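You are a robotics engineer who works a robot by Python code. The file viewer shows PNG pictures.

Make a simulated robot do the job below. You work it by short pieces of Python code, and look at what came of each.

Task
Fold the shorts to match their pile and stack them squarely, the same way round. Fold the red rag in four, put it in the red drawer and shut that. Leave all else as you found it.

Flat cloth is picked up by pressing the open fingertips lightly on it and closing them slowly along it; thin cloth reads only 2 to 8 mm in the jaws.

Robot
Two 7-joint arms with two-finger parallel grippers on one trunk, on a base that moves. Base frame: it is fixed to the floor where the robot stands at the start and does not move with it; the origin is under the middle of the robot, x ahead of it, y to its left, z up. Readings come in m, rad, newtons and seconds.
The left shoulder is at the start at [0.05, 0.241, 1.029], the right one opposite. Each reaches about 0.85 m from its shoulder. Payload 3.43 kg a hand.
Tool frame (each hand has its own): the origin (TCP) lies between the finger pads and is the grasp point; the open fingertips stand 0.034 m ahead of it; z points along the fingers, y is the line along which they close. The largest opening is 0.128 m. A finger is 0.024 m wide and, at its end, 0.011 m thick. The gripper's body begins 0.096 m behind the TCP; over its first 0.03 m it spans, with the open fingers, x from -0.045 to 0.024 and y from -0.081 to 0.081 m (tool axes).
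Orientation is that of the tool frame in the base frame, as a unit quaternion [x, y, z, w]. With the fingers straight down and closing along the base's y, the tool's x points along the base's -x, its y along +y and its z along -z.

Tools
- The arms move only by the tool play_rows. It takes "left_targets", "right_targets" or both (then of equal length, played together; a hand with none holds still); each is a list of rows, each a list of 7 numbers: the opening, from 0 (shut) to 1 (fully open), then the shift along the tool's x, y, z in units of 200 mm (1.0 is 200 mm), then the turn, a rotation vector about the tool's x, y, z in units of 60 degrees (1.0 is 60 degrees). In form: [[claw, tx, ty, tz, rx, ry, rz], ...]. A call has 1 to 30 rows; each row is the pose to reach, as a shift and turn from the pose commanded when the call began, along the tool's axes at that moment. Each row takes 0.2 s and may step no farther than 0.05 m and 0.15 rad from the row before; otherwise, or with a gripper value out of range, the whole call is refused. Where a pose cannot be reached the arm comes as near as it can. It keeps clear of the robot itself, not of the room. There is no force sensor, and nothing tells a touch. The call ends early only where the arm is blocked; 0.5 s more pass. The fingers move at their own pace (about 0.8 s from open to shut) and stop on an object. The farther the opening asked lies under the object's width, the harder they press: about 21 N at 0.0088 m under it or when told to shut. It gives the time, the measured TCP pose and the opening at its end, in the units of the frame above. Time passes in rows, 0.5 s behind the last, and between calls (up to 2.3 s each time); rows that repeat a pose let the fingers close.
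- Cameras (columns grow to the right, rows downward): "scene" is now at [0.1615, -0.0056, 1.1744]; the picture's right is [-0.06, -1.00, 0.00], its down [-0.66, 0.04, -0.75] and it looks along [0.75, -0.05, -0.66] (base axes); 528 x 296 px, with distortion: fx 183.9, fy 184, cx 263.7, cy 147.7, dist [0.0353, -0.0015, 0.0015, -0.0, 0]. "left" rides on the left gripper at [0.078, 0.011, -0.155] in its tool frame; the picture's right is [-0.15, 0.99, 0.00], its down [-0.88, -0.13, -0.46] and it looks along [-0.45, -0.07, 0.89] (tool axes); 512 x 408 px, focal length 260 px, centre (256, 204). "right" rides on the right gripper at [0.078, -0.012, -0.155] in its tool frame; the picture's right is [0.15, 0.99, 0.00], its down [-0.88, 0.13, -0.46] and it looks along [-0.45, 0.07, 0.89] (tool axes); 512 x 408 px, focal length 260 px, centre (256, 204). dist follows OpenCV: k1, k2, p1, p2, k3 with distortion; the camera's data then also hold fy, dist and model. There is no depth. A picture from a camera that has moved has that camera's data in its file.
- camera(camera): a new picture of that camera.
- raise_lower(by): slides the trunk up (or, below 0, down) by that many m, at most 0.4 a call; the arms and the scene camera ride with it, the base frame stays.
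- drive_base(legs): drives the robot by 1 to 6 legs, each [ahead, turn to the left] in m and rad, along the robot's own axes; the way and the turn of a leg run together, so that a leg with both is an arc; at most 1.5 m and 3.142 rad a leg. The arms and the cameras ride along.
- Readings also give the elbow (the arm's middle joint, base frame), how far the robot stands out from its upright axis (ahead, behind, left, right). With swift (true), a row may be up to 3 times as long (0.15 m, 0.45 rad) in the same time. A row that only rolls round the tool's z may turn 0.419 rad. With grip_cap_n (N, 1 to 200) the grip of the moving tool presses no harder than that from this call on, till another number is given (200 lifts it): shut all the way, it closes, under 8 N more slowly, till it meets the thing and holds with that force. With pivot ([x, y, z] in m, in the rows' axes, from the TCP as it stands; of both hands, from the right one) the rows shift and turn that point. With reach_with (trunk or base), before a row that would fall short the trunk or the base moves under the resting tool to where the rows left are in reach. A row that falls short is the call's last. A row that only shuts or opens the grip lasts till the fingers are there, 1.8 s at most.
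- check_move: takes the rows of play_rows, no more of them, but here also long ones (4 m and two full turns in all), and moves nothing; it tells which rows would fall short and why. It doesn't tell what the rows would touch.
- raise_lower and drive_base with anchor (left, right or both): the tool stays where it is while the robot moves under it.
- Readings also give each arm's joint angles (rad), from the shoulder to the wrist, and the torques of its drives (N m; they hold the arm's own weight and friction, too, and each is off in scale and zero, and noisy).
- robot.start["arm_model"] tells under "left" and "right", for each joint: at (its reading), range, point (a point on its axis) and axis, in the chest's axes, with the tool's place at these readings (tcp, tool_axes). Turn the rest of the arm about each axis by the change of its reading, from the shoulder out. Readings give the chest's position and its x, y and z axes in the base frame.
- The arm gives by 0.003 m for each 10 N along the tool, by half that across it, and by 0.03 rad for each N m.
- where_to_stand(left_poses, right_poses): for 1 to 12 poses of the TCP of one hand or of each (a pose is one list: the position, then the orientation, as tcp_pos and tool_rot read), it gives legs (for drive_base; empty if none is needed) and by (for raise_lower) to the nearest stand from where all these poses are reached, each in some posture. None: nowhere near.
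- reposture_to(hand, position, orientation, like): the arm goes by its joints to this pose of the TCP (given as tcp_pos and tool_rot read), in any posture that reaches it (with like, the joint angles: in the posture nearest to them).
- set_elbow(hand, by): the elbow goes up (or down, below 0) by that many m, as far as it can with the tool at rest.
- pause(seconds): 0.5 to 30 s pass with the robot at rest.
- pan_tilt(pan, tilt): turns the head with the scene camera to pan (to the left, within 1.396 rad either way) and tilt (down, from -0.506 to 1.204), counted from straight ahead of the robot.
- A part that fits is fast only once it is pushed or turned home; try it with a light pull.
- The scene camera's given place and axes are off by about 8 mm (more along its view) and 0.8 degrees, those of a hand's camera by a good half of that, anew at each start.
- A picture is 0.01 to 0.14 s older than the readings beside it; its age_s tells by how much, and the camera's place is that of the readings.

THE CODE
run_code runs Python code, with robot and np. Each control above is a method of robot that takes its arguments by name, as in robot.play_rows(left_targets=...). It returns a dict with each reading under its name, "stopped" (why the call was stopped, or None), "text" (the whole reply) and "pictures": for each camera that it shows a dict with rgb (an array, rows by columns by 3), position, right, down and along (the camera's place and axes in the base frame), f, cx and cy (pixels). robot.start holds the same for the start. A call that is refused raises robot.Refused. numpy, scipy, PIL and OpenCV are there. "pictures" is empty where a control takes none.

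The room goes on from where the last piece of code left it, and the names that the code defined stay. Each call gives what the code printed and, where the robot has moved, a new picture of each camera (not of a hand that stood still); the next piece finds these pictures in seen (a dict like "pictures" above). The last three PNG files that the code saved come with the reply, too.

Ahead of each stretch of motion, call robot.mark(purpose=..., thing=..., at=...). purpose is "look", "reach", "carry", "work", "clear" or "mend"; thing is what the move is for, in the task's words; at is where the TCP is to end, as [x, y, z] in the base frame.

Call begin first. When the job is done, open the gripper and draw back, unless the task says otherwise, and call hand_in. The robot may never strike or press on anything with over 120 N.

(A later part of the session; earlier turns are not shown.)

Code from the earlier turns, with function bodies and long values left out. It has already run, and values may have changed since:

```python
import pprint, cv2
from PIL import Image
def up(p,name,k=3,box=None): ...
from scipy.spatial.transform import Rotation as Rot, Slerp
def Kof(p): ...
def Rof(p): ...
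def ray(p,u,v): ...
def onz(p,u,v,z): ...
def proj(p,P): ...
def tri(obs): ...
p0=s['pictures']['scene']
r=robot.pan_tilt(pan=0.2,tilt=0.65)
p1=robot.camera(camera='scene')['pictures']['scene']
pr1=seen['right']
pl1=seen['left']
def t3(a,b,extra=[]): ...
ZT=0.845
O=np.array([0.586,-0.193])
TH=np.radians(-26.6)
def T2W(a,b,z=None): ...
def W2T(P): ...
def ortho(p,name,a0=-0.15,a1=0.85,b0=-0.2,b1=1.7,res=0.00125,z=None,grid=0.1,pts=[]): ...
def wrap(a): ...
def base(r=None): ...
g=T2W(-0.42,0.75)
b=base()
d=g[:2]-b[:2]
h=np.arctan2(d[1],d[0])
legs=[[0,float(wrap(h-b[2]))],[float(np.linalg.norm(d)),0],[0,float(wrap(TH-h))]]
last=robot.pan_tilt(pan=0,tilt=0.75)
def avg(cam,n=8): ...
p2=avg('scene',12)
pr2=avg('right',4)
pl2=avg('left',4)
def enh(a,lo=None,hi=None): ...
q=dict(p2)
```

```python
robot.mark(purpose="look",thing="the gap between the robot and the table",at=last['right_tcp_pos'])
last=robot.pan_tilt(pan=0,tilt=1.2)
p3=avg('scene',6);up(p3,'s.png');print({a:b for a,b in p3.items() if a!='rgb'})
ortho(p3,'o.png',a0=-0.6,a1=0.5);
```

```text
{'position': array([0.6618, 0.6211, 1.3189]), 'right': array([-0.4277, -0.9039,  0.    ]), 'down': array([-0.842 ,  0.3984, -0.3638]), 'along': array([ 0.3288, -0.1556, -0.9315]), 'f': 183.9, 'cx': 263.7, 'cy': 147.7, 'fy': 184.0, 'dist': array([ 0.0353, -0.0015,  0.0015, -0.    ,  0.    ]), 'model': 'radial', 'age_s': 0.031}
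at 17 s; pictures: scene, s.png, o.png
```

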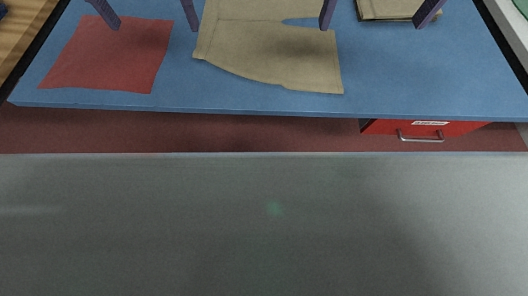

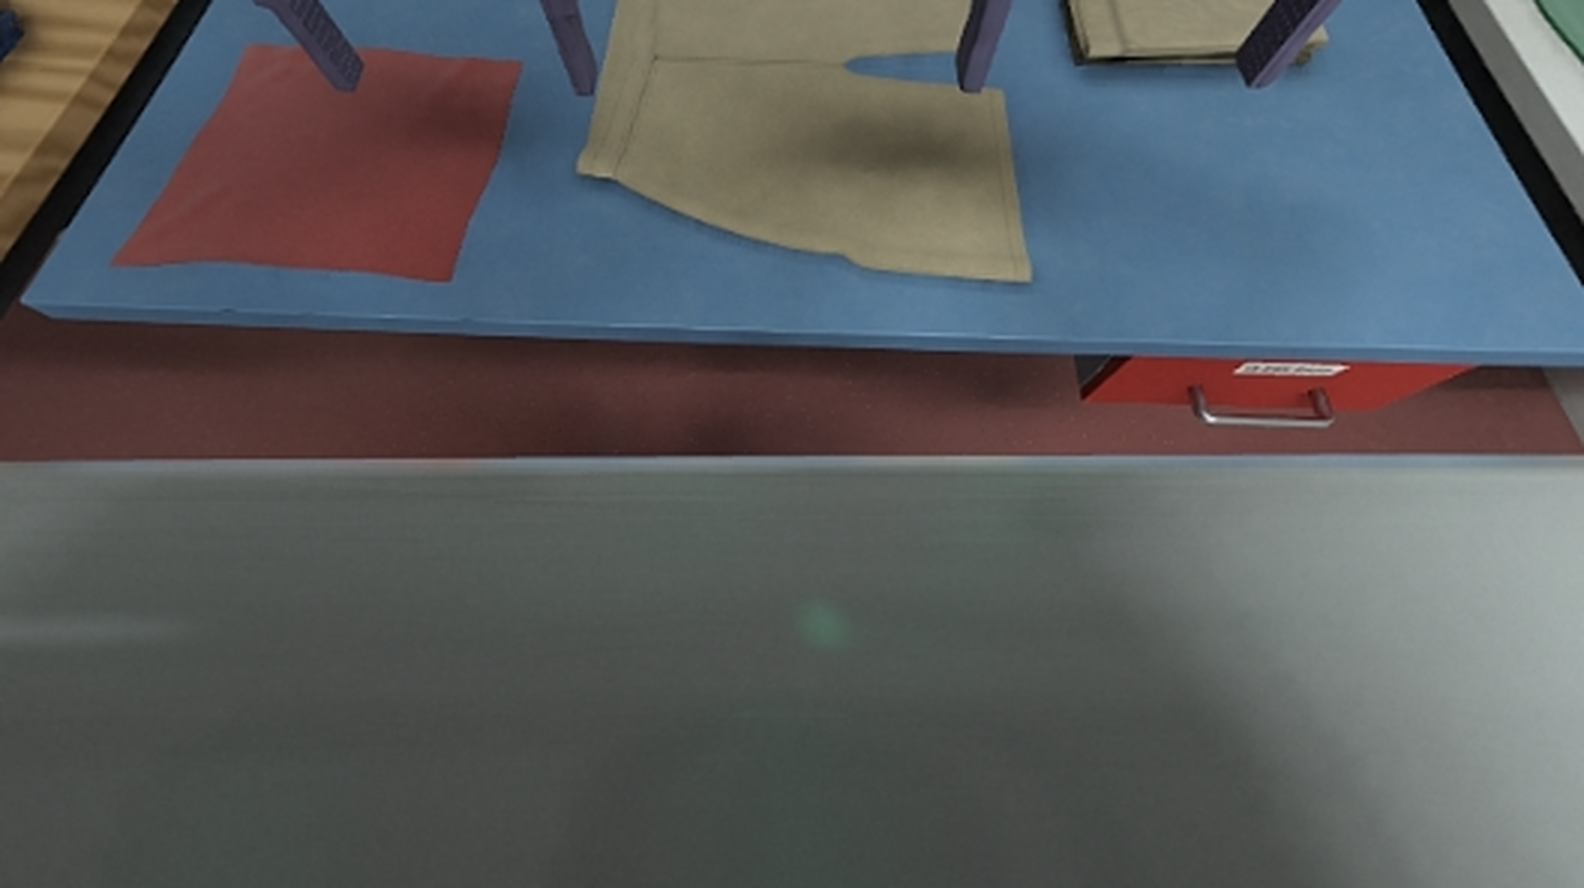

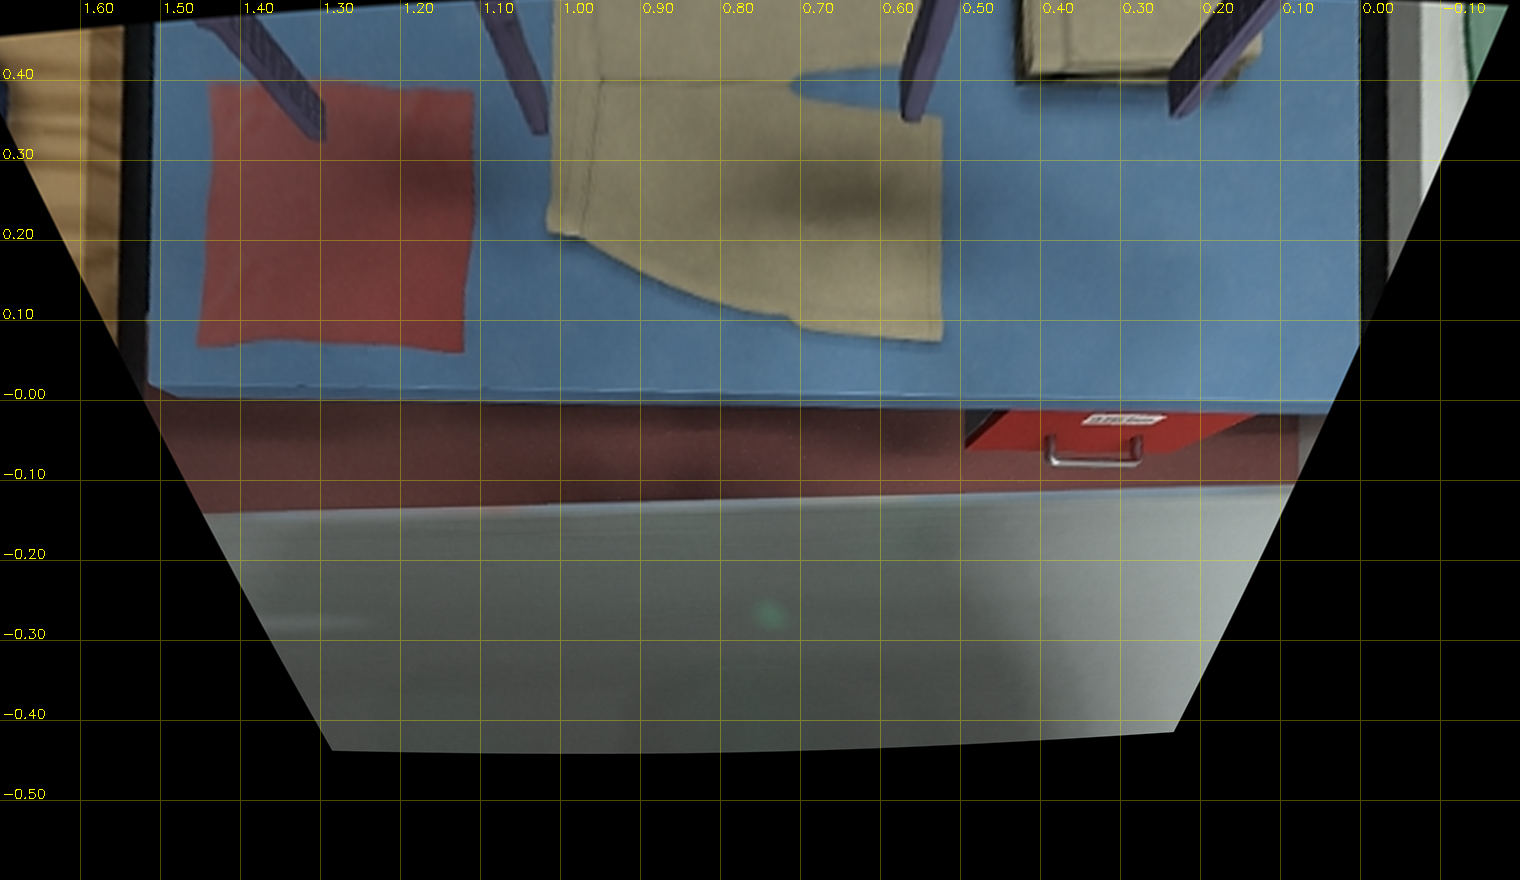

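```python
def pose(h,r=None):
    r=r or last
    return np.array(r[h+'_tcp_pos']),Rot.from_quat(r[h+'_tool_rot'])
def rel(p0_,R0,p,R,g):
    return [float(g)]+(R0.inv().apply(np.array(p)-p0_)/0.2).tolist()+((R0.inv()*R).as_rotvec()/np.radians(60)).tolist()
def B2W(x,y,z):
    c=np.array(last['chest position']);A=np.array(last['chest axes'])
    h=base()[2]
    return np.array([c[0]+x*np.cos(h)-y*np.sin(h),c[1]+x*np.sin(h)+y*np.cos(h),z])
DOWN=Rot.from_quat([0,1,0,0])
def Rb(yaw=0,pitch=0,roll=0,h=None):
    # fingers down, tool x toward robot; pitch>0 tilts the fingers away from the robot; yaw about vertical; roll about tool z
    h=TH if h is None else h
    return Rot.from_euler('z',h+np.radians(yaw))*Rot.from_euler('y',-np.radians(pitch))*DOWN*Rot.from_euler('z',np.radians(roll))
p,R=pose('right');h=base()[2]
print(Rb(0,45,0,h=0).as_matrix().round(2))
for z in (0.80,):
    rows=[rel(p,R,B2W(0.36,-0.05,z),Rb(0,-20,0,h),0)]+[rel(p,R,B2W(x,0,z),Rb(0,-20,0,h),0) for x in np.arange(0.30,0.0,-0.02)]
    c=robot.check_move(right_targets=rows);print(c['text']);print({k:v for k,v in c.items() if k not in('text','pictures')})
```

```text
[[-0.71  0.    0.71]
 [ 0.    1.    0.  ]
 [-0.71  0.   -0.71]]
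right hand would fall short: row 9, 10, 11, 12, 13, 14, 15, 16 (row 9: the arm would meet the robot's body; short by 0.013 m and 0.0 rad; no clear posture reaches the last pose from here; it does with the base -0.2 m ahead and 0.0 to the left; with reach_with the robot looks for a place from which the rows are in reach)
{'stopped': None, 'right hand would fall short': "row 9, 10, 11, 12, 13, 14, 15, 16 (row 9: the arm would meet the robot's body; short by 0.013 m and 0.0 rad; no clear posture reaches the last pose from here; it does with the base -0.2 m ahead and 0.0 to the left; with reach_with the robot looks for a place from which the rows are in reach)"}
at 17 s; pictures: scene
```

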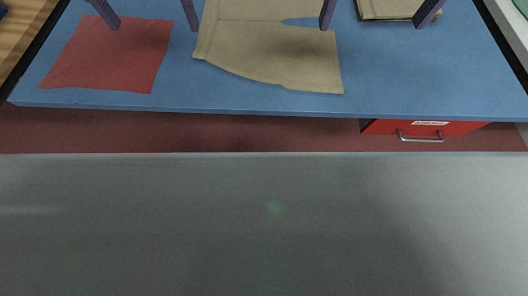

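```python
import re
def probe(z,ang,pitch=-50,hand='right'):
    p,R=pose(hand);h=base()[2]
    c,s_=np.cos(np.radians(ang)),np.sin(np.radians(ang))
    ds=np.arange(0.32,0.0,-0.015)
    Rr=Rb(ang,pitch,0,h)
    rows=[rel(p,R,B2W(0.36*c,0.36*s_,z+0.05),Rb(ang/2,pitch/2,0,h),0)]+[rel(p,R,B2W(d*c,d*s_,z),Rr,0) for d in ds]
    t=robot.check_move(**{hand+'_targets':rows})['text']
    m=re.search(r'\(row (\d+): ([^;]*); short by ([\d.]+) m',t)
    if m: 
        i=int(m.group(1));print(z,ang,pitch,'d=',round(ds[max(i-2,0)]+float(m.group(3)),3),m.group(2),i)
    else: print(z,ang,t)
for z in (1.0,0.9,0.83,0.75,0.68):
    for ang in (0,-45):
        probe(z,ang)
```

```text
1.0 0 -50 d= 0.172 the arm would meet the robot's body 13
1.0 -45 -50 d= 0.197 joint 4 at its end (1 is at the shoulder) 11
0.9 0 -50 d= 0.14 the arm would meet the robot's body 15
0.9 -45 -50 d= 0.222 the arm would meet the robot's body 9
0.83 0 -50 d= 0.14 the arm would meet the robot's body 15
0.83 -45 -50 d= 0.222 the arm would meet the robot's body 9
0.75 0 -50 d= 0.14 the arm would meet the robot's body 15
0.75 -45 -50 d= 0.222 the arm would meet the robot's body 9
0.68 0 -50 d= 0.34 the arm is stretched 2
0.68 -45 -50 d= 0.265 the arm would meet the robot's body 6
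at 17 s; pictures: scene
```

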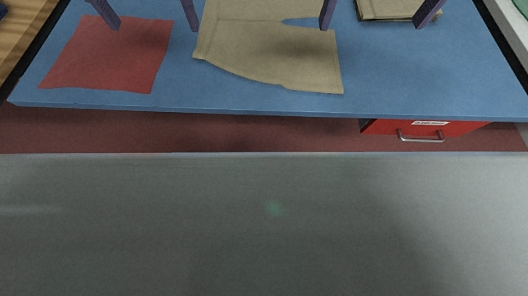

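```python
def tiles(items,name,half=12,k=12):
    ims=[]
    for p,u,v,lab in items:
        u0,v0=int(round(u))-half,int(round(v))-half
        a=cv2.copyMakeBorder(p['rgb'],40,40,40,40,cv2.BORDER_CONSTANT)[v0+40:v0+40+2*half+1,u0+40:u0+40+2*half+1]
        a=cv2.resize(a,None,fx=k,fy=k,interpolation=cv2.INTER_CUBIC)
        x,y=int((u-u0+.5)*k),int((v-v0+.5)*k)
        cv2.drawMarker(a,(x,y),(0,255,0),cv2.MARKER_CROSS,14,1)
        cv2.putText(a,'%s %.1f %.1f'%(lab,u,v),(3,14),0,0.45,(255,255,255),1);ims.append(a)
    n=5
    while len(ims)%n: ims.append(np.zeros_like(ims[0]))
    Image.fromarray(np.vstack([np.hstack(ims[i:i+n]) for i in range(0,len(ims),n)])).save(name)
def c3(u,v): return (u/3-.33,v/3-.33)
PIC=dict(p0=p0,p1=p1,p2=p2,p3=p3,pl2=pl2,pr2=pr2,pl1=pl1,pr1=pr1)
OBS={
'H1':dict(p2=c3(1026,582),p3=c3(1031,281),pl2=c3(12,542),pr2=(201.5,158),p1=c3(752,413),p0=c3(572,273)),
'W1':dict(p2=c3(603,481),p3=c3(577,170),pl2=c3(861,654)),
'R1':dict(p2=c3(463,585),p3=c3(451,281),pl2=c3(1044,397),pr2=(496,202)),
'R2':dict(p2=c3(143,578),p3=c3(110,266)),
'R3':dict(p2=c3(572,394),p3=c3(522,62)),
'C0':dict(p0=c3(955,402),p1=c3(1059,617),pr1=(225,200),pl1=(61,222)),
'CR':dict(p2=c3(836,396),p3=c3(844,66),p0=c3(603,190),p1=c3(777,325)),
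'H4':dict(p2=c3(932,293),p0=c3(768,157),p1=c3(923,300)),
}
tiles([(PIC[k],u,v,n+k) for n,o in OBS.items() for k,(u,v) in o.items()][:15],'a.png')
tiles([(PIC[k],u,v,n+k) for n,o in OBS.items() for k,(u,v) in o.items()][15:],'b.png')
for n,o in OBS.items():
    X,e=tri([(PIC[k],u,v) for k,(u,v) in o.items()]);print(n,W2T(X).round(4),e)
```

```text
H1 [0.0728 0.5236 0.85  ] [array([ 0.3, -1.2]), array([ 0.7, -0.5]), array([-0.3, -1.4]), array([-0.6,  3. ]), array([-1.7,  1. ]), array([0.6, 0.3])]
W1 [0.1987 1.0052 0.8596] [array([ 0.3, -1.3]), array([0.8, 0.1]), array([ 1.5, -2.9])]
R1 [0.0615 1.1169 0.8425] [array([ 1. , -1.5]), array([1.5, 0.2]), array([ 3.3, -4. ]), array([-0.2,  0.3])]
R2 [0.0306 1.3838 0.8911] [array([-0.8,  0.1]), array([ 0.7, -0.1])]
R3 [0.347  1.0889 0.8714] [array([-0.1, -0. ]), array([0.2, 0. ])]
C0 [-0.0025 -0.0013  0.8438] [array([0.5, 0.3]), array([0.5, 0.8]), array([0.5, 5.8]), array([-0.6, -4.3])]
CR [0.3845 0.7136 0.8455] [array([-0. ,  0.1]), array([-0.1,  1.2]), array([ 0. , -0.1]), array([ 0.2, -0.5])]
H4 [0.6926 0.5243 0.8488] [array([-0.1,  0.6]), array([ 0.1, -0.2]), array([ 0.1, -0.3])]
at 17 s; pictures: a.png, b.png
```

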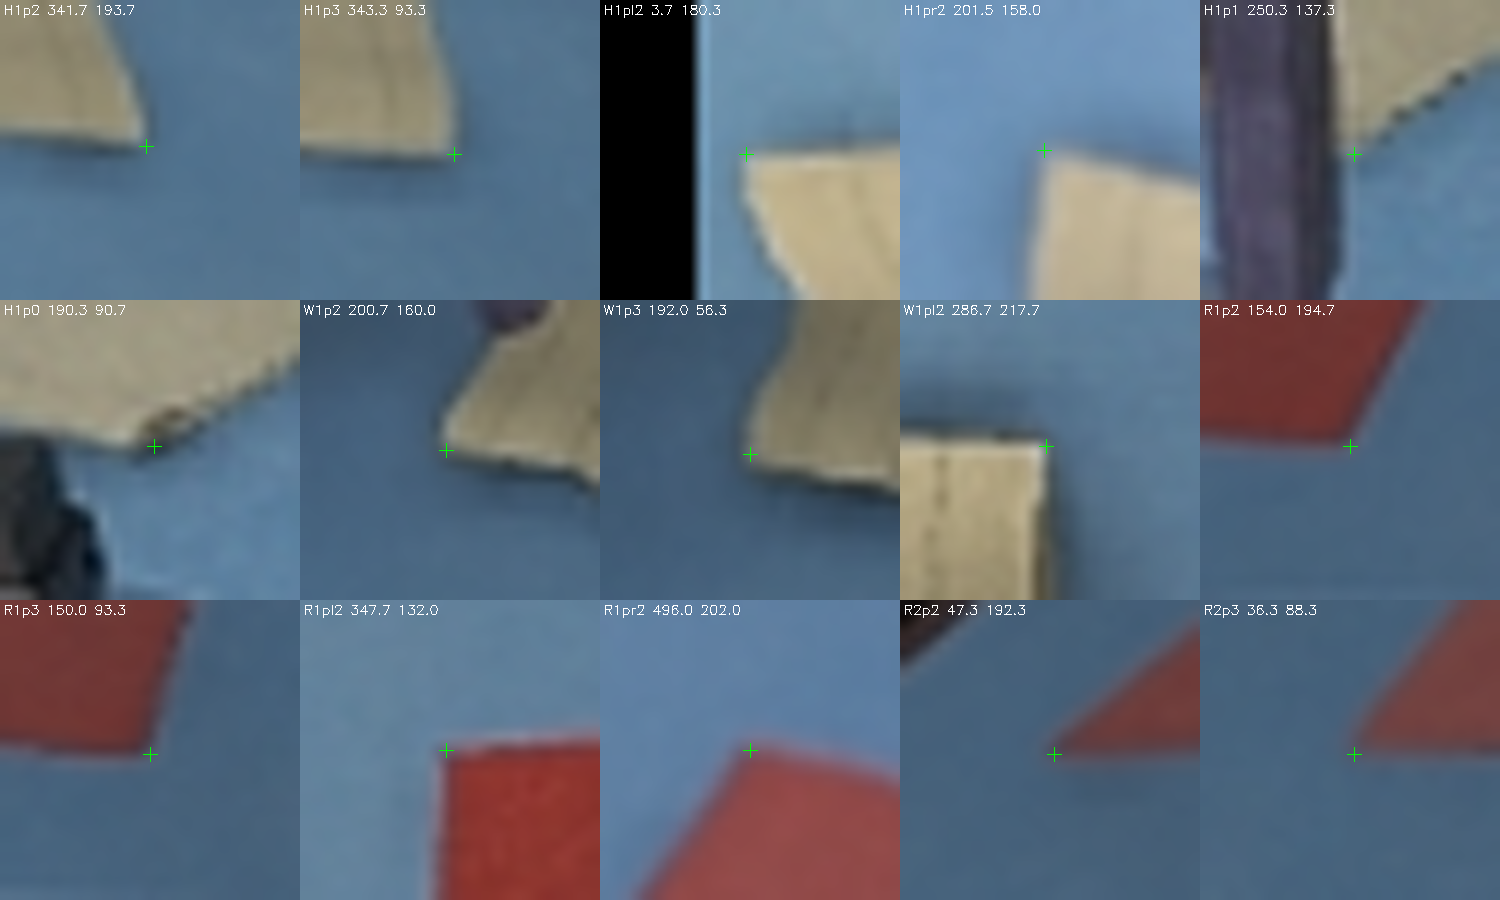

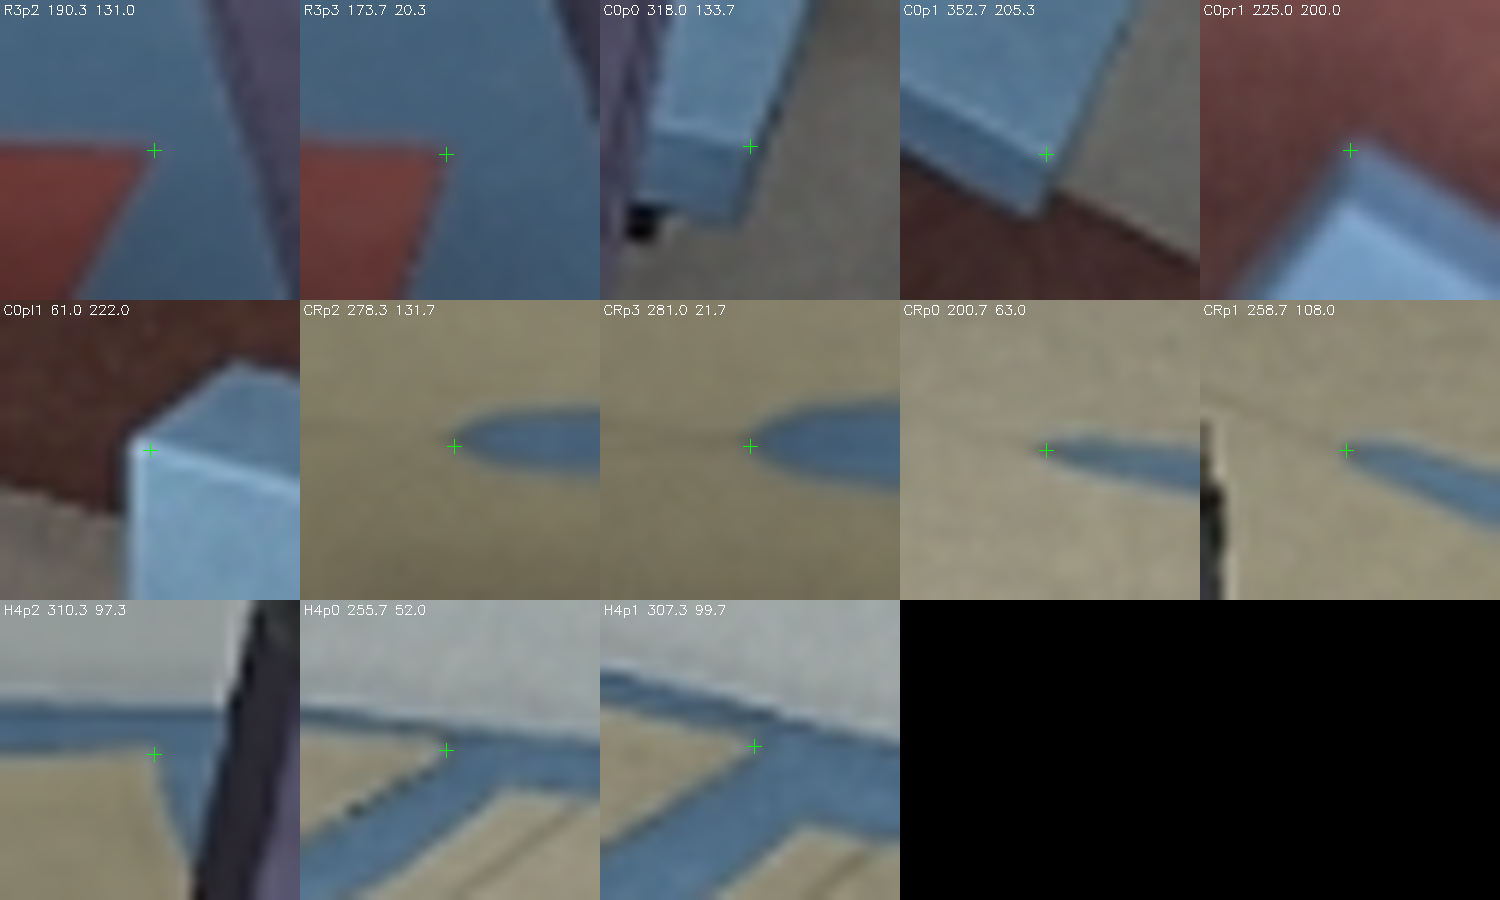

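```python
def tipsW(h,r=None,w=None):
    p,R=pose(h,r);w=((r or last)[h+'_opening'] if w is None else w)/2
    return {(sx,sy,o):p+R.apply([sx*0.012,sy*(w+o*0.011),0.034]) for sx in(1,-1) for sy in(1,-1) for o in (0,1)}
def tiptiles(items,name,half=22,k=8):
    ims=[]
    for p,h,r in items:
        T=tipsW(h,r)
        for sy in(1,-1):
            uv=proj(p,np.array([T[(sx,sy,o)] for sx,o in((1,0),(1,1),(-1,1),(-1,0))]))
            c=uv.mean(0).round().astype(int);u0,v0=c-half
            a=cv2.copyMakeBorder(p['rgb'],60,60,60,60,cv2.BORDER_CONSTANT)[v0+60:v0+60+2*half+1,u0+60:u0+60+2*half+1]
            a=cv2.resize(a,None,fx=k,fy=k,interpolation=cv2.INTER_CUBIC)
            cv2.polylines(a,[((uv-[u0,v0]+.5)*k).astype(np.int32)],True,(0,255,0),1)
            cv2.putText(a,'%s %d u0=%d v0=%d'%(h,sy,u0,v0),(3,14),0,0.45,(255,255,255),1);ims.append(a)
    n=4
    while len(ims)%n: ims.append(np.zeros_like(ims[0]))
    Image.fromarray(np.vstack([np.hstack(ims[i:i+n]) for i in range(0,len(ims),n)])).save(name)
r2=last
tiptiles([(pl2,'left',r2),(pr2,'right',r2),(p2,'left',r2),(p2,'right',r2),(p3,'left',r2),(p3,'right',r2)],'a.png')
```

```text
at 17 s; pictures: a.png
```

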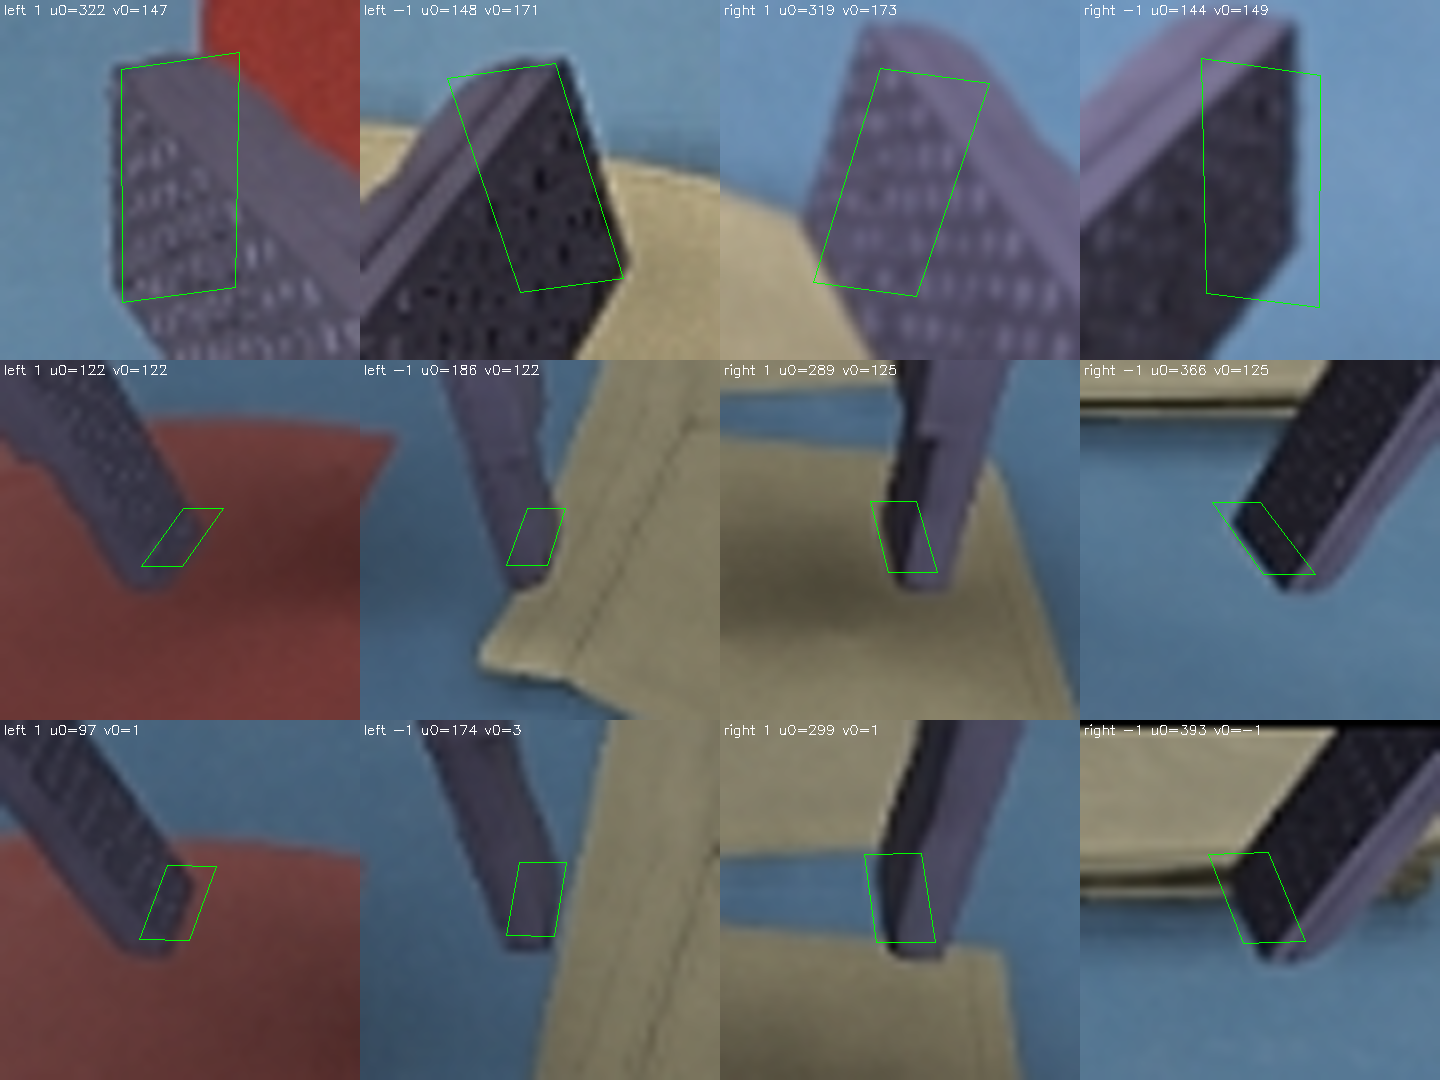

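```python
from scipy.optimize import least_squares
def tp(u0,v0,x,y): return (u0+x/8-.5,v0+y/8-.5)
TL,TR=tipsW('left',r2),tipsW('right',r2)
KN=[('pl2',TL[1,1,0],tp(322,147,112,66)),('pl2',TL[-1,1,0],tp(322,147,112,296)),('pl2',TL[1,-1,0],tp(148,171,206,58)),('pl2',TL[-1,-1,0],tp(148,171,272,268)),
('pr2',TR[1,1,0],tp(319,173,144,20)),('pr2',TR[-1,1,0],tp(319,173,80,220)),('pr2',TR[1,-1,0],tp(144,149,217,18)),('pr2',TR[-1,-1,0],tp(144,149,219,244)),
('p2',TL[1,1,0],tp(122,122,163,230)),('p2',TL[-1,1,0],tp(122,122,200,175)),('p2',TL[1,-1,0],tp(186,122,148,228)),('p2',TR[1,1,0],tp(289,125,230,232)),('p2',TR[1,-1,0],tp(366,125,201,234)),('p2',TR[-1,-1,0],tp(366,125,151,164)),
('p3',TL[1,1,0],tp(97,1,168,237)),('p3',TL[-1,1,0],tp(97,1,197,168)),('p3',TL[1,-1,0],tp(174,3,145,230)),('p3',TR[1,1,0],tp(299,1,225,238)),('p3',TR[1,-1,0],tp(393,-1,184,242)),('p3',TR[-1,-1,0],tp(393,-1,151,162))]
OBS={
'H1':dict(p2=(341.7,193.0),p3=(343.3,93.0),pl2=(3.5,180.3),pr2=(201.5,157.8),p0=(190.0,90.3)),
'W1':dict(p2=(200.3,159.5),p3=(191.7,56.5),pl2=(286.6,217.2)),
'R1':dict(p2=(153.8,194.9),p3=(149.6,93.6),pl2=(347.4,131.6),pr2=(495.8,201.2)),
'R2':dict(p2=(46.5,192.3),p3=(35.5,88.3)),
'R3':dict(p2=(190.5,130.6),p3=(173.8,19.8)),
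'C0':dict(p0=(317.8,134.3),p1=(352.7,205.3),pr1=(224.7,204.0),pl1=(59.5,220.8)),
'CR':dict(p2=(277.8,131.3),p3=(281,21.4),p0=(200.0,62.8),p1=(258.4,107.6)),
'H4':dict(p2=(310.3,96.8),p0=(256,51.6),p1=(307.5,99.7)),
}
CAL={k:np.zeros(6) for k in('scene','left','right')}
def camname(k): return 'left' if k.startswith('pl') else 'right' if k.startswith('pr') else 'scene'
def corr(p,x):
    q=dict(p);R=Rof(p);q['position']=np.array(p['position'])+R@x[:3];R2=R@Rot.from_rotvec(x[3:]).as_matrix()
    q['right'],q['down'],q['along']=R2.T;return q
names=list(OBS);X0=np.array([tri([(PIC[k],u,v) for k,(u,v) in OBS[n].items()])[0] for n in names])
def res(x,show=False):
    c=dict(scene=x[:6],left=x[6:12],right=x[12:18]);z=x[18];X=x[19:].reshape(-1,3)
    Q={k:corr(p,c[camname(k)]) for k,p in PIC.items()};o=[]
    for n,P in zip(names,X):
        for k,uv in OBS[n].items():
            e=proj(Q[k],P)[0]-uv;o+=list(e/0.5)
            if show:print(n,k,e.round(1))
        if n[0]=='R':o.append((P[2]-z-0.002)/0.001)
        if n=='C0':o.append((P[2]-z)/0.001)
    for k,P,uv in KN:
        e=proj(Q[k],P)[0]-uv;o+=list(e/1.0)
        if show:print(k,e.round(1))
    o+=list(x[:6]/[.004,.004,.008,.008,.008,.008])+list(x[6:18]/np.tile([.0025,.0025,.004,.005,.005,.005],2))
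    return np.array(o)
so=least_squares(res,np.r_[np.zeros(18),ZT,X0.ravel()]);res(so.x,True)
sd=np.sqrt(np.diag(np.linalg.inv(so.jac.T@so.jac)))
print(so.x[:18].reshape(3,6).round(4),so.x[18],sd[18])
for n,P in zip(names,so.x[19:].reshape(-1,3)):print(n,W2T(P).round(4))
```

```text
H1 p2 [-0.3  0.1]
H1 p3 [ 0. -0.]
H1 pl2 [-0.2  0.2]
H1 pr2 [-0.3  0.4]
H1 p0 [-0.8  0.9]
W1 p2 [0.1 0.2]
W1 p3 [ 0.  -0.1]
W1 pl2 [ 0. -0.]
R1 p2 [ 0.4 -0.4]
R1 p3 [ 0.3 -0.2]
R1 pl2 [ 0.3 -0.3]
R1 pr2 [-0.  -0.1]
R2 p2 [-0.1  0.2]
R2 p3 [ 0.1 -0.3]
R3 p2 [0.  0.3]
R3 p3 [-0.  -0.2]
C0 p0 [ 0.2 -0.5]
C0 p1 [0.4 0.7]
C0 pr1 [0.1 0.2]
C0 pl1 [ 0.3 -0.1]
CR p2 [0.3 0.1]
CR p3 [-0.3  0.1]
CR p0 [-0.  -0.2]
CR p1 [ 0.2 -0. ]
H4 p2 [-0.1  0.5]
H4 p0 [-0.  -0.1]
H4 p1 [ 0.3 -0.4]
pl2 [-0.3  0.4]
pl2 [-0.2  0.3]
pl2 [-0.2 -0.2]
pl2 [-0.3  0.2]
pr2 [ 0.2 -0.8]
pr2 [-0.3  1.2]
pr2 [ 0.4 -0.9]
pr2 [0.2 0.3]
p2 [0.8 0.3]
p2 [ 1.3 -0.3]
p2 [-0.6  0.2]
p2 [-0.2  0.7]
p2 [-0.3  0.5]
p2 [-0.7  0.1]
p3 [ 0.3 -0.5]
p3 [ 0.1 -1.3]
p3 [-0.6 -0.1]
p3 [0.3 0.3]
p3 [-0.5  0.1]
p3 [-0.9 -1.2]
[[-0.0041 -0.0054  0.0045  0.0015  0.0084  0.0034]
 [-0.0014  0.0016 -0.0033  0.004   0.0071 -0.0019]
 [ 0.0019  0.0036  0.0004 -0.0102 -0.0005 -0.0051]] 0.8477713754358925 0.002122623351753844
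H1 [0.0753 0.5264 0.8533]
W1 [0.2021 1.0044 0.8619]
R1 [0.0631 1.1126 0.8497]
R2 [0.07   1.4386 0.8497]
R3 [0.3869 1.1002 0.8497]
C0 [0.0012 0.0019 0.8479]
CR [0.3907 0.7118 0.8504]
H4 [0.7018 0.5185 0.8541]
at 17 s; pictures: none, as the robot has not moved
```

```python
CAL=dict(scene=so.x[:6],left=so.x[6:12],right=so.x[12:18]);ZT=0.848
def pic(cam,n=6): return corr(avg(cam,n),CAL[cam])
q2=corr(p2,CAL['scene']);q3=corr(p3,CAL['scene'])
ortho(q2,'o.png',a0=-0.05,a1=0.8,b0=0.05,b1=1.1,res=0.0007,z=ZT+0.005,grid=0.05);
# pile height by two views
q0=corr(p0,CAL['scene']);q1=corr(p1,CAL['scene'])
ims=[]
for q in(q0,q1,q2):
    ortho(q,'t.png',a0=0.33,a1=0.78,b0=0.1,b1=0.5,res=0.0008,z=ZT+0.028,grid=0.05);ims.append(np.array(Image.open('t.png')))
Image.fromarray(np.hstack(ims)).save('t.png')
AM=robot.start['arm_model']
def fk(h,q,full=False):
    m=AM[h];R=np.eye(3);t=np.zeros(3);P=[];Ax=[]
    for i in range(7):
        pt=R@np.array(m['point'][i])+t;ax=R@np.array(m['axis'][i]);ax/=np.linalg.norm(ax);P.append(pt);Ax.append(ax)
        Q=Rot.from_rotvec(ax*(q[i]-m['at'][i])).as_matrix();R=Q@R;t=Q@(t-pt)+pt
    p=R@np.array(m['tcp'])+t;Rt=R@np.array(m['tool_axes']).T
    return (p,Rt,np.array(P),np.array(Ax)) if full else (p,Rt)
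def ik(h,p,Rm,q0,it=80):
    lo,hi=np.array(AM[h]['range']).T;lo=lo+0.03;hi=hi-0.03;q=np.clip(np.array(q0,float),lo,hi)
    for _ in range(it):
        pp,RR,P,Ax=fk(h,q,True)
        e=np.r_[p-pp,0.2*Rot.from_matrix(Rm@RR.T).as_rotvec()]
        if np.linalg.norm(e)<3e-4:break
        J=np.vstack([np.cross(Ax,pp-P).T,0.2*Ax.T])
        dq=J.T@np.linalg.solve(J@J.T+1e-3*np.eye(6),e)
        blk=((q<=lo)&(dq<0))|((q>=hi)&(dq>0))
        if blk.any():
            J[:,blk]=0;dq=J.T@np.linalg.solve(J@J.T+1e-3*np.eye(6),e)
        q=np.clip(q+dq*min(1,0.2/max(abs(dq).max(),1e-9)),lo,hi)
    return q,np.linalg.norm(e),P
def tipT(a,b,z,R):  # TCP for the middle of the fingertips at table coords a,b, height z over the table
    return T2W(a,b,ZT+z)-R.apply([0,0,0.034])
def simreach(h,stand,poses,q0=None,show=True):
    ac,bc,yaw,zc=stand;C=T2W(ac,bc,zc);Rc=Rot.from_euler('z',TH+np.radians(yaw));q=np.array(q0 if q0 is not None else last[h+'_joint angles'])
    out=[]
    for w in poses:
        R=Rb(*w[3:]);p=tipT(*w[:3],R)
        q,e,P=ik(h,Rc.inv().apply(p-C),(Rc.inv()*R).as_matrix(),q)
        el=W2T(Rc.apply(P[3])+C);out.append((q,e))
        if show:print(h[0],w,'err %.3f'%e,q.round(2),'elbow',el.round(2))
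    return out
simreach('right',(-0.15,0.76,0,1.15),[(0.2,0.57,0.2,0,20),(0.3,0.57,0.2,0,0),(0.42,0.57,0.01,0,0),(0.42,0.57,0.01,0,-20),(0.5,0.57,0.01,0,0),(0.6,0.57,0.01,0,30),(0.68,0.57,0.01,0,55)]);
```

```text
r (0.2, 0.57, 0.2, 0, 20) err 0.000 [ 1.76  0.9  -1.09  2.39 -1.38  1.88 -1.65] elbow [0.1  0.29 1.2 ]
r (0.3, 0.57, 0.2, 0, 0) err 0.000 [ 1.73  0.68 -1.24  1.68 -1.39  1.98 -2.08] elbow [0.15 0.34 1.2 ]
r (0.42, 0.57, 0.01, 0, 0) err 0.000 [ 1.44  0.49 -1.41  1.22 -1.71  1.62 -2.43] elbow [0.18 0.39 1.12]
r (0.42, 0.57, 0.01, 0, -20) err 0.003 [ 1.5  -0.01 -1.47  0.16 -1.62  1.85 -2.97] elbow [0.21 0.54 1.13]
r (0.5, 0.57, 0.01, 0, 0) err 0.000 [ 1.51  0.14 -1.49  0.46 -1.66  1.56 -2.82] elbow [0.21 0.49 1.13]
r (0.6, 0.57, 0.01, 0, 30) err 0.000 [ 1.47  0.34 -1.56  0.87 -1.93  1.04 -2.52] elbow [0.2  0.44 1.12]
r (0.68, 0.57, 0.01, 0, 55) err 0.000 [ 1.36  0.3  -1.64  0.8  -2.42  0.59 -2.13] elbow [0.19 0.45 1.08]
at 17 s; pictures: o.png, t.png
```

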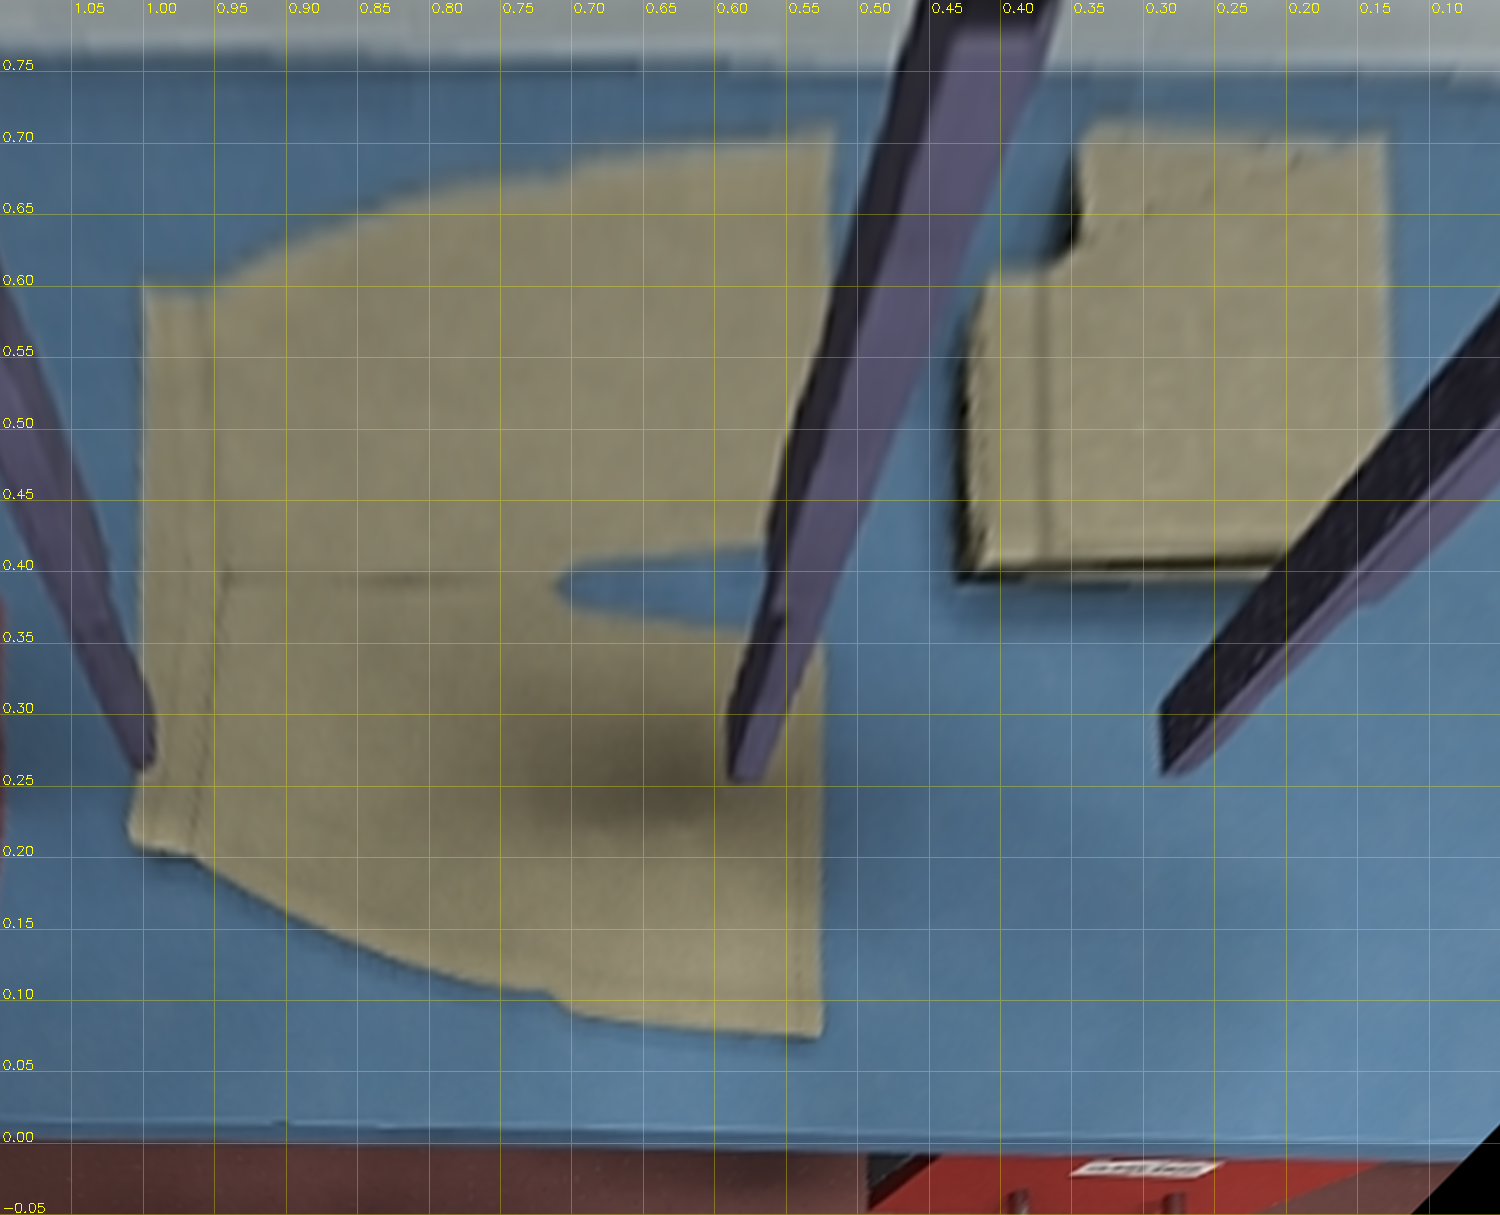

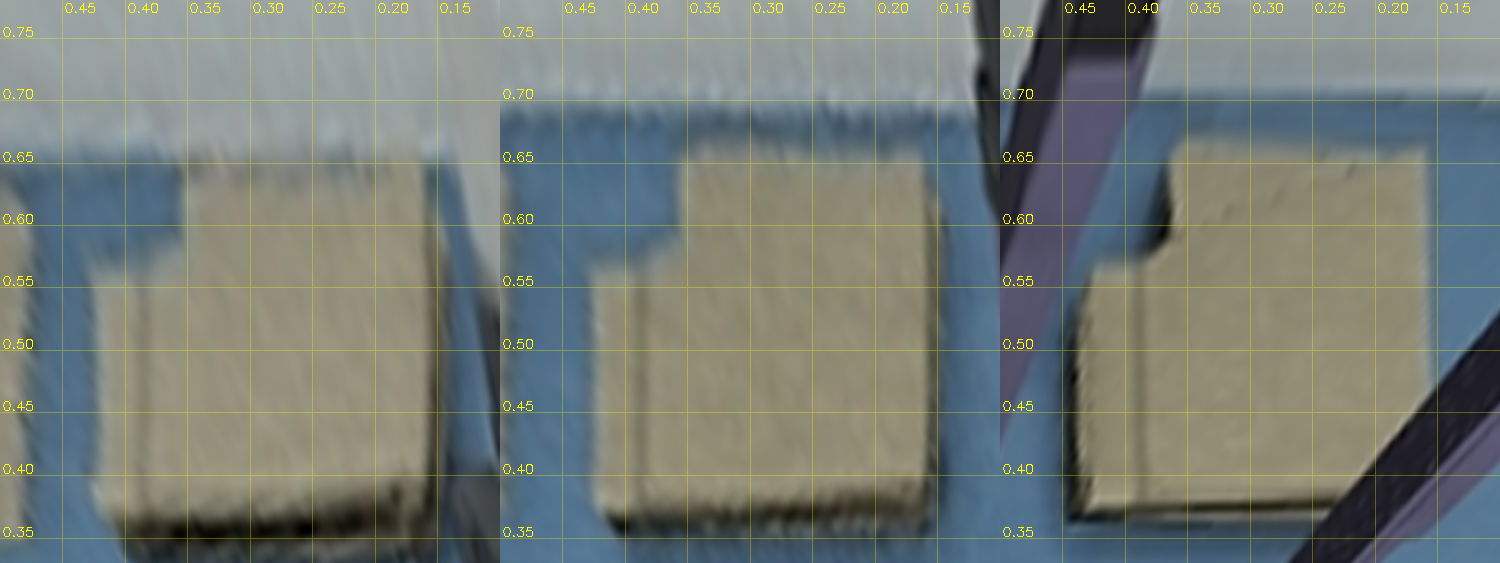

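```python
from scipy.interpolate import PchipInterpolator
from scipy.spatial.transform import RotationSpline
CMD={h:pose(h) for h in('left','right')};GR={'left':1.0,'right':1.0}
def resync():
    for h in CMD: CMD[h]=pose(h)
AXB=np.array([-np.sin(TH),np.cos(TH),0]);AXA=np.array([np.cos(TH),np.sin(TH),0])
def pitched(R,d): return Rot.from_rotvec(-AXB*np.radians(d))*R
def tipof(p,R):
    t=W2T(p+R.apply([0,0,0.034]));t[2]-=ZT;return t
def K(a,b,z,R,w):  # key: fingertip middle in table coords, rotation, opening in m
    return (T2W(a,b,ZT+z),R,w/0.128)
def plan(keys,v=0.04,wv=0.135,ease=True,start=None,n=None):
    # keys: hand -> list of keys (equal count); returns hand -> list of (tcp,R,g)
    st=start or {h:(CMD[h][0]+CMD[h][1].apply([0,0,0.034]),CMD[h][1],GR[h]) for h in keys}
    KK={h:[st[h]]+list(k) for h,k in keys.items()};m=len(next(iter(KK.values())))
    seg=[]
    for i in range(m-1):
        c=0.5
        for h,k in KK.items():
            tc=lambda q:q[0]-q[1].apply([0,0,0.034])
            c=max(c,np.linalg.norm(tc(k[i+1])-tc(k[i]))/v,(k[i][1].inv()*k[i+1][1]).magnitude()/wv)
        seg.append(c)
    T=np.r_[0,np.cumsum(seg)];N=n or int(np.ceil(T[-1]+(2 if ease else 0)))
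    while True:
        w=np.ones(N)
        if ease and N>=4: w[0]=w[-1]=0.35;w[1]=w[-2]=0.75
        ts=np.minimum(np.cumsum(w)/w.sum()*T[-1],T[-1]);out={};ok=True
        for h,k in KK.items():
            P=PchipInterpolator(T,np.array([W2T(q[0]) for q in k]))(ts);Rs=Slerp(T,Rot.concatenate([q[1] for q in k]))(ts);G=np.interp(ts,T,[q[2] for q in k])
            o=[(T2W(*P[i])-Rs[i].apply([0,0,0.034]),Rs[i],G[i]) for i in range(N)];out[h]=o
            pr=(k[0][0]-k[0][1].apply([0,0,0.034]),k[0][1])
            for q in o:
                if np.linalg.norm(q[0]-pr[0])>0.049 or (pr[1].inv()*q[1]).magnitude()>0.148: ok=False
                pr=q
        if ok:return out
        N+=1
def rowsof(tr,i0=0,i1=None):
    return {h+'_targets':[rel(*CMD[h],p,R,np.clip(g,0,1)) for p,R,g in o[i0:i1]] for h,o in tr.items()}
def report(hs=('left','right')):
    for h in hs:
        print(h,'tip',tipof(*pose(h)).round(4),'cmd',tipof(*CMD[h]).round(4),'open',last[h+'_opening'],'rot err %.3f'%(CMD[h][1].inv()*pose(h)[1]).magnitude(),'\n   q',last[h+'_joint angles'],'\n   tau',last[h+'_joint torques'])
def play(tr,quiet=False,**kw):
    global last
    N=len(next(iter(tr.values())));nc=int(np.ceil(N/30));cuts=np.linspace(0,N,nc+1).round().astype(int)
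    for i0,i1 in zip(cuts[:-1],cuts[1:]):
        last=robot.play_rows(**rowsof(tr,i0,i1),**kw)
        bad=last['stopped'] or 'short' in last['text']
        for h,o in tr.items(): CMD[h]=o[i1-1][:2];GR[h]=o[i1-1][2]
        if bad: print('PROBLEM',last['stopped'],last['text']);resync();return False
    if not quiet: report(tuple(tr))
    return True
def check(tr):
    N=len(next(iter(tr.values())));idx=np.unique(np.linspace(0,N-1,min(N,30)).round().astype(int))
    t=robot.check_move(**rowsof({h:[o[i] for i in idx] for h,o in tr.items()}))['text'];print(N,'rows:',t);return t
RL0=Rb(-18,58,180);RR0=Rb(0,60,180)
# which way does joint 7 go for a roll?
for h in CMD:
    p,R=CMD[h];c=np.array(last['chest position']);Rc=Rot.from_euler('z',base()[2])
    print(h,ik(h,Rc.inv().apply(p-c),(Rc.inv()*R*Rot.from_euler('z',0.5)).as_matrix(),last[h+'_joint angles'])[0].round(2))
```

```text
left [ 1.93  0.71 -1.63  1.65 -1.28  1.72 -2.68]
right [ 1.78  0.63 -1.23  1.79 -1.29  1.98 -1.4 ]
at 17 s; pictures: none, as the robot has not moved
```

```python
print(tipof(*CMD['left']),tipof(*CMD['right']))
W=0.056
appr={'left':[K(0.14,0.95,0.19,Rb(-6,18,-62),0.10),K(0.16,0.94,0.13,Rb(-12,38,-122),0.075),K(0.195,0.936,0.05,RL0,W)],
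      'right':[K(0.06,0.585,0.21,Rb(0,20,62),0.10),K(0.075,0.575,0.14,Rb(0,40,122),0.075),K(0.10,0.57,0.05,RR0,W)]}
tr=plan(appr);check(tr)
def simtr(tr,stand=None,q0=None,every=4):
    if stand is None: C=np.array(last['chest position']);Rc=Rot.from_euler('z',base()[2])
    else: C=T2W(stand[0],stand[1],stand[3]);Rc=Rot.from_euler('z',TH+np.radians(stand[2]))
    qs={}
    for h,o in tr.items():
        q=np.array((q0 or {}).get(h,last[h+'_joint angles']))
        for i,(p,R,g) in enumerate(o):
            q,e,P=ik(h,Rc.inv().apply(p-C),(Rc.inv()*R).as_matrix(),q)
            if i%every==0 or i==len(o)-1 or e>0.002: print(h[0],i,tipof(p,R).round(2),'err %.3f'%e,q.round(2),'elb',W2T(Rc.apply(P[3])+C).round(2))
        qs[h]=q
    return qs
simtr(tr,every=8)
for d,dp in((0.12,-25),(0.16,-30),(0.20,-35),(0.24,-40)):
    k={'left':appr['left']+[K(0.2,0.936,0.005,RL0,0),K(0.2-d,0.936,0.06,pitched(RL0,dp),0)],'right':appr['right']+[K(0.1,0.57,0.005,RR0,0),K(0.1-d,0.57,0.07,pitched(RR0,dp),0)]}
    check(plan(k))
```

```text
[0.03844563 0.96564231 0.22970014] [-0.01155324  0.61133405  0.2745    ]
27 rows: right hand would fall short: row 24, 25, 26, 27 (row 24: joint 5 at its end (1 is at the shoulder); short by 0.013 m and 0.122 rad; another posture of the arm reaches the last pose; with reach_with the robot looks for a place from which the rows are in reach)
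l 0 [0.04 0.96 0.23] err 0.000 [ 1.96  0.7  -1.67  1.64 -1.27  1.68 -2.16] elb [-0.15  1.19  1.3 ]
l 8 [0.14 0.95 0.19] err 0.000 [ 1.91  0.67 -1.76  1.6  -1.51  1.37 -1.33] elb [-0.14  1.18  1.29]
l 16 [0.16 0.94 0.14] err 0.000 [ 1.75  0.83 -1.81  1.9  -2.    1.03 -0.14] elb [-0.17  1.22  1.24]
l 24 [0.19 0.94 0.06] err 0.000 [ 1.21  0.92 -1.59  1.89 -2.76  0.71  1.04] elb [-0.2   1.24  1.14]
l 26 [0.19 0.94 0.05] err 0.000 [ 0.84  0.87 -1.19  1.86 -2.83  0.73  0.96] elb [-0.22  1.23  1.07]
r 0 [-0.01  0.61  0.27] err 0.000 [ 1.75  0.64 -1.21  1.79 -1.32  1.98 -1.87] elb [-0.11  0.35  1.26]
r 8 [0.06 0.59 0.22] err 0.000 [ 1.66  0.8  -1.3   1.99 -1.68  1.72 -0.96] elb [-0.14  0.32  1.23]
r 16 [0.07 0.58 0.15] err 0.000 [ 1.38  0.95 -1.36  2.31 -2.25  1.52  0.2 ] elb [-0.17  0.28  1.18]
r 22 [0.09 0.57 0.09] err 0.003 [ 1.73  0.9  -2.19  2.34 -2.83  1.23  1.48] elb [-0.16  0.29  1.23]
r 23 [0.09 0.57 0.08] err 0.013 [ 1.98  0.61 -2.54  2.31 -2.83  1.2   1.97] elb [-0.12  0.36  1.3 ]
r 24 [0.1  0.57 0.06] err 0.020 [ 1.93  0.54 -2.54  2.28 -2.83  1.27  2.16] elb [-0.11  0.38  1.29]
r 25 [0.1  0.57 0.05] err 0.024 [ 1.89  0.48 -2.54  2.24 -2.83  1.32  2.29] elb [-0.1   0.39  1.28]
r 26 [0.1  0.57 0.05] err 0.026 [ 1.86  0.46 -2.54  2.23 -2.83  1.35  2.35] elb [-0.09  0.4   1.28]
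32 rows: right hand would fall short: row 23, 24, 25, 26, 27, 28, 29, 30 (row 23: joint 5 at its end (1 is at the shoulder); short by 0.019 m and 0.192 rad; the last pose is in reach with the trunk moved by -0.2 m; with reach_with the robot looks for a place from which the rows are in reach)
33 rows: right hand would fall short: row 23, 24, 25, 26, 27, 28, 29, 30 (row 23: joint 3, 5 at its end (1 is at the shoulder); short by 0.016 m and 0.14 rad; the last pose is in reach with the trunk moved by -0.2 m; with reach_with the robot looks for a place from which the rows are in reach)
39 rows: right hand would fall short: row 22, 23, 24, 25, 26, 27, 28, 29, 30 (row 22: joint 5 at its end (1 is at the shoulder); short by 0.022 m and 0.227 rad; the last pose is in reach with the trunk moved by -0.25 m; with reach_with the robot looks for a place from which the rows are in reach)
43 rows: right hand would fall short: row 21, 22, 23, 24, 25, 26, 27, 28, 29, 30 (row 21: joint 5 at its end (1 is at the shoulder); short by 0.008 m and 0.087 rad; the last pose is in reach with the trunk moved by -0.25 m; with reach_with the robot looks for a place from which the rows are in reach)
at 17 s; pictures: scene
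```

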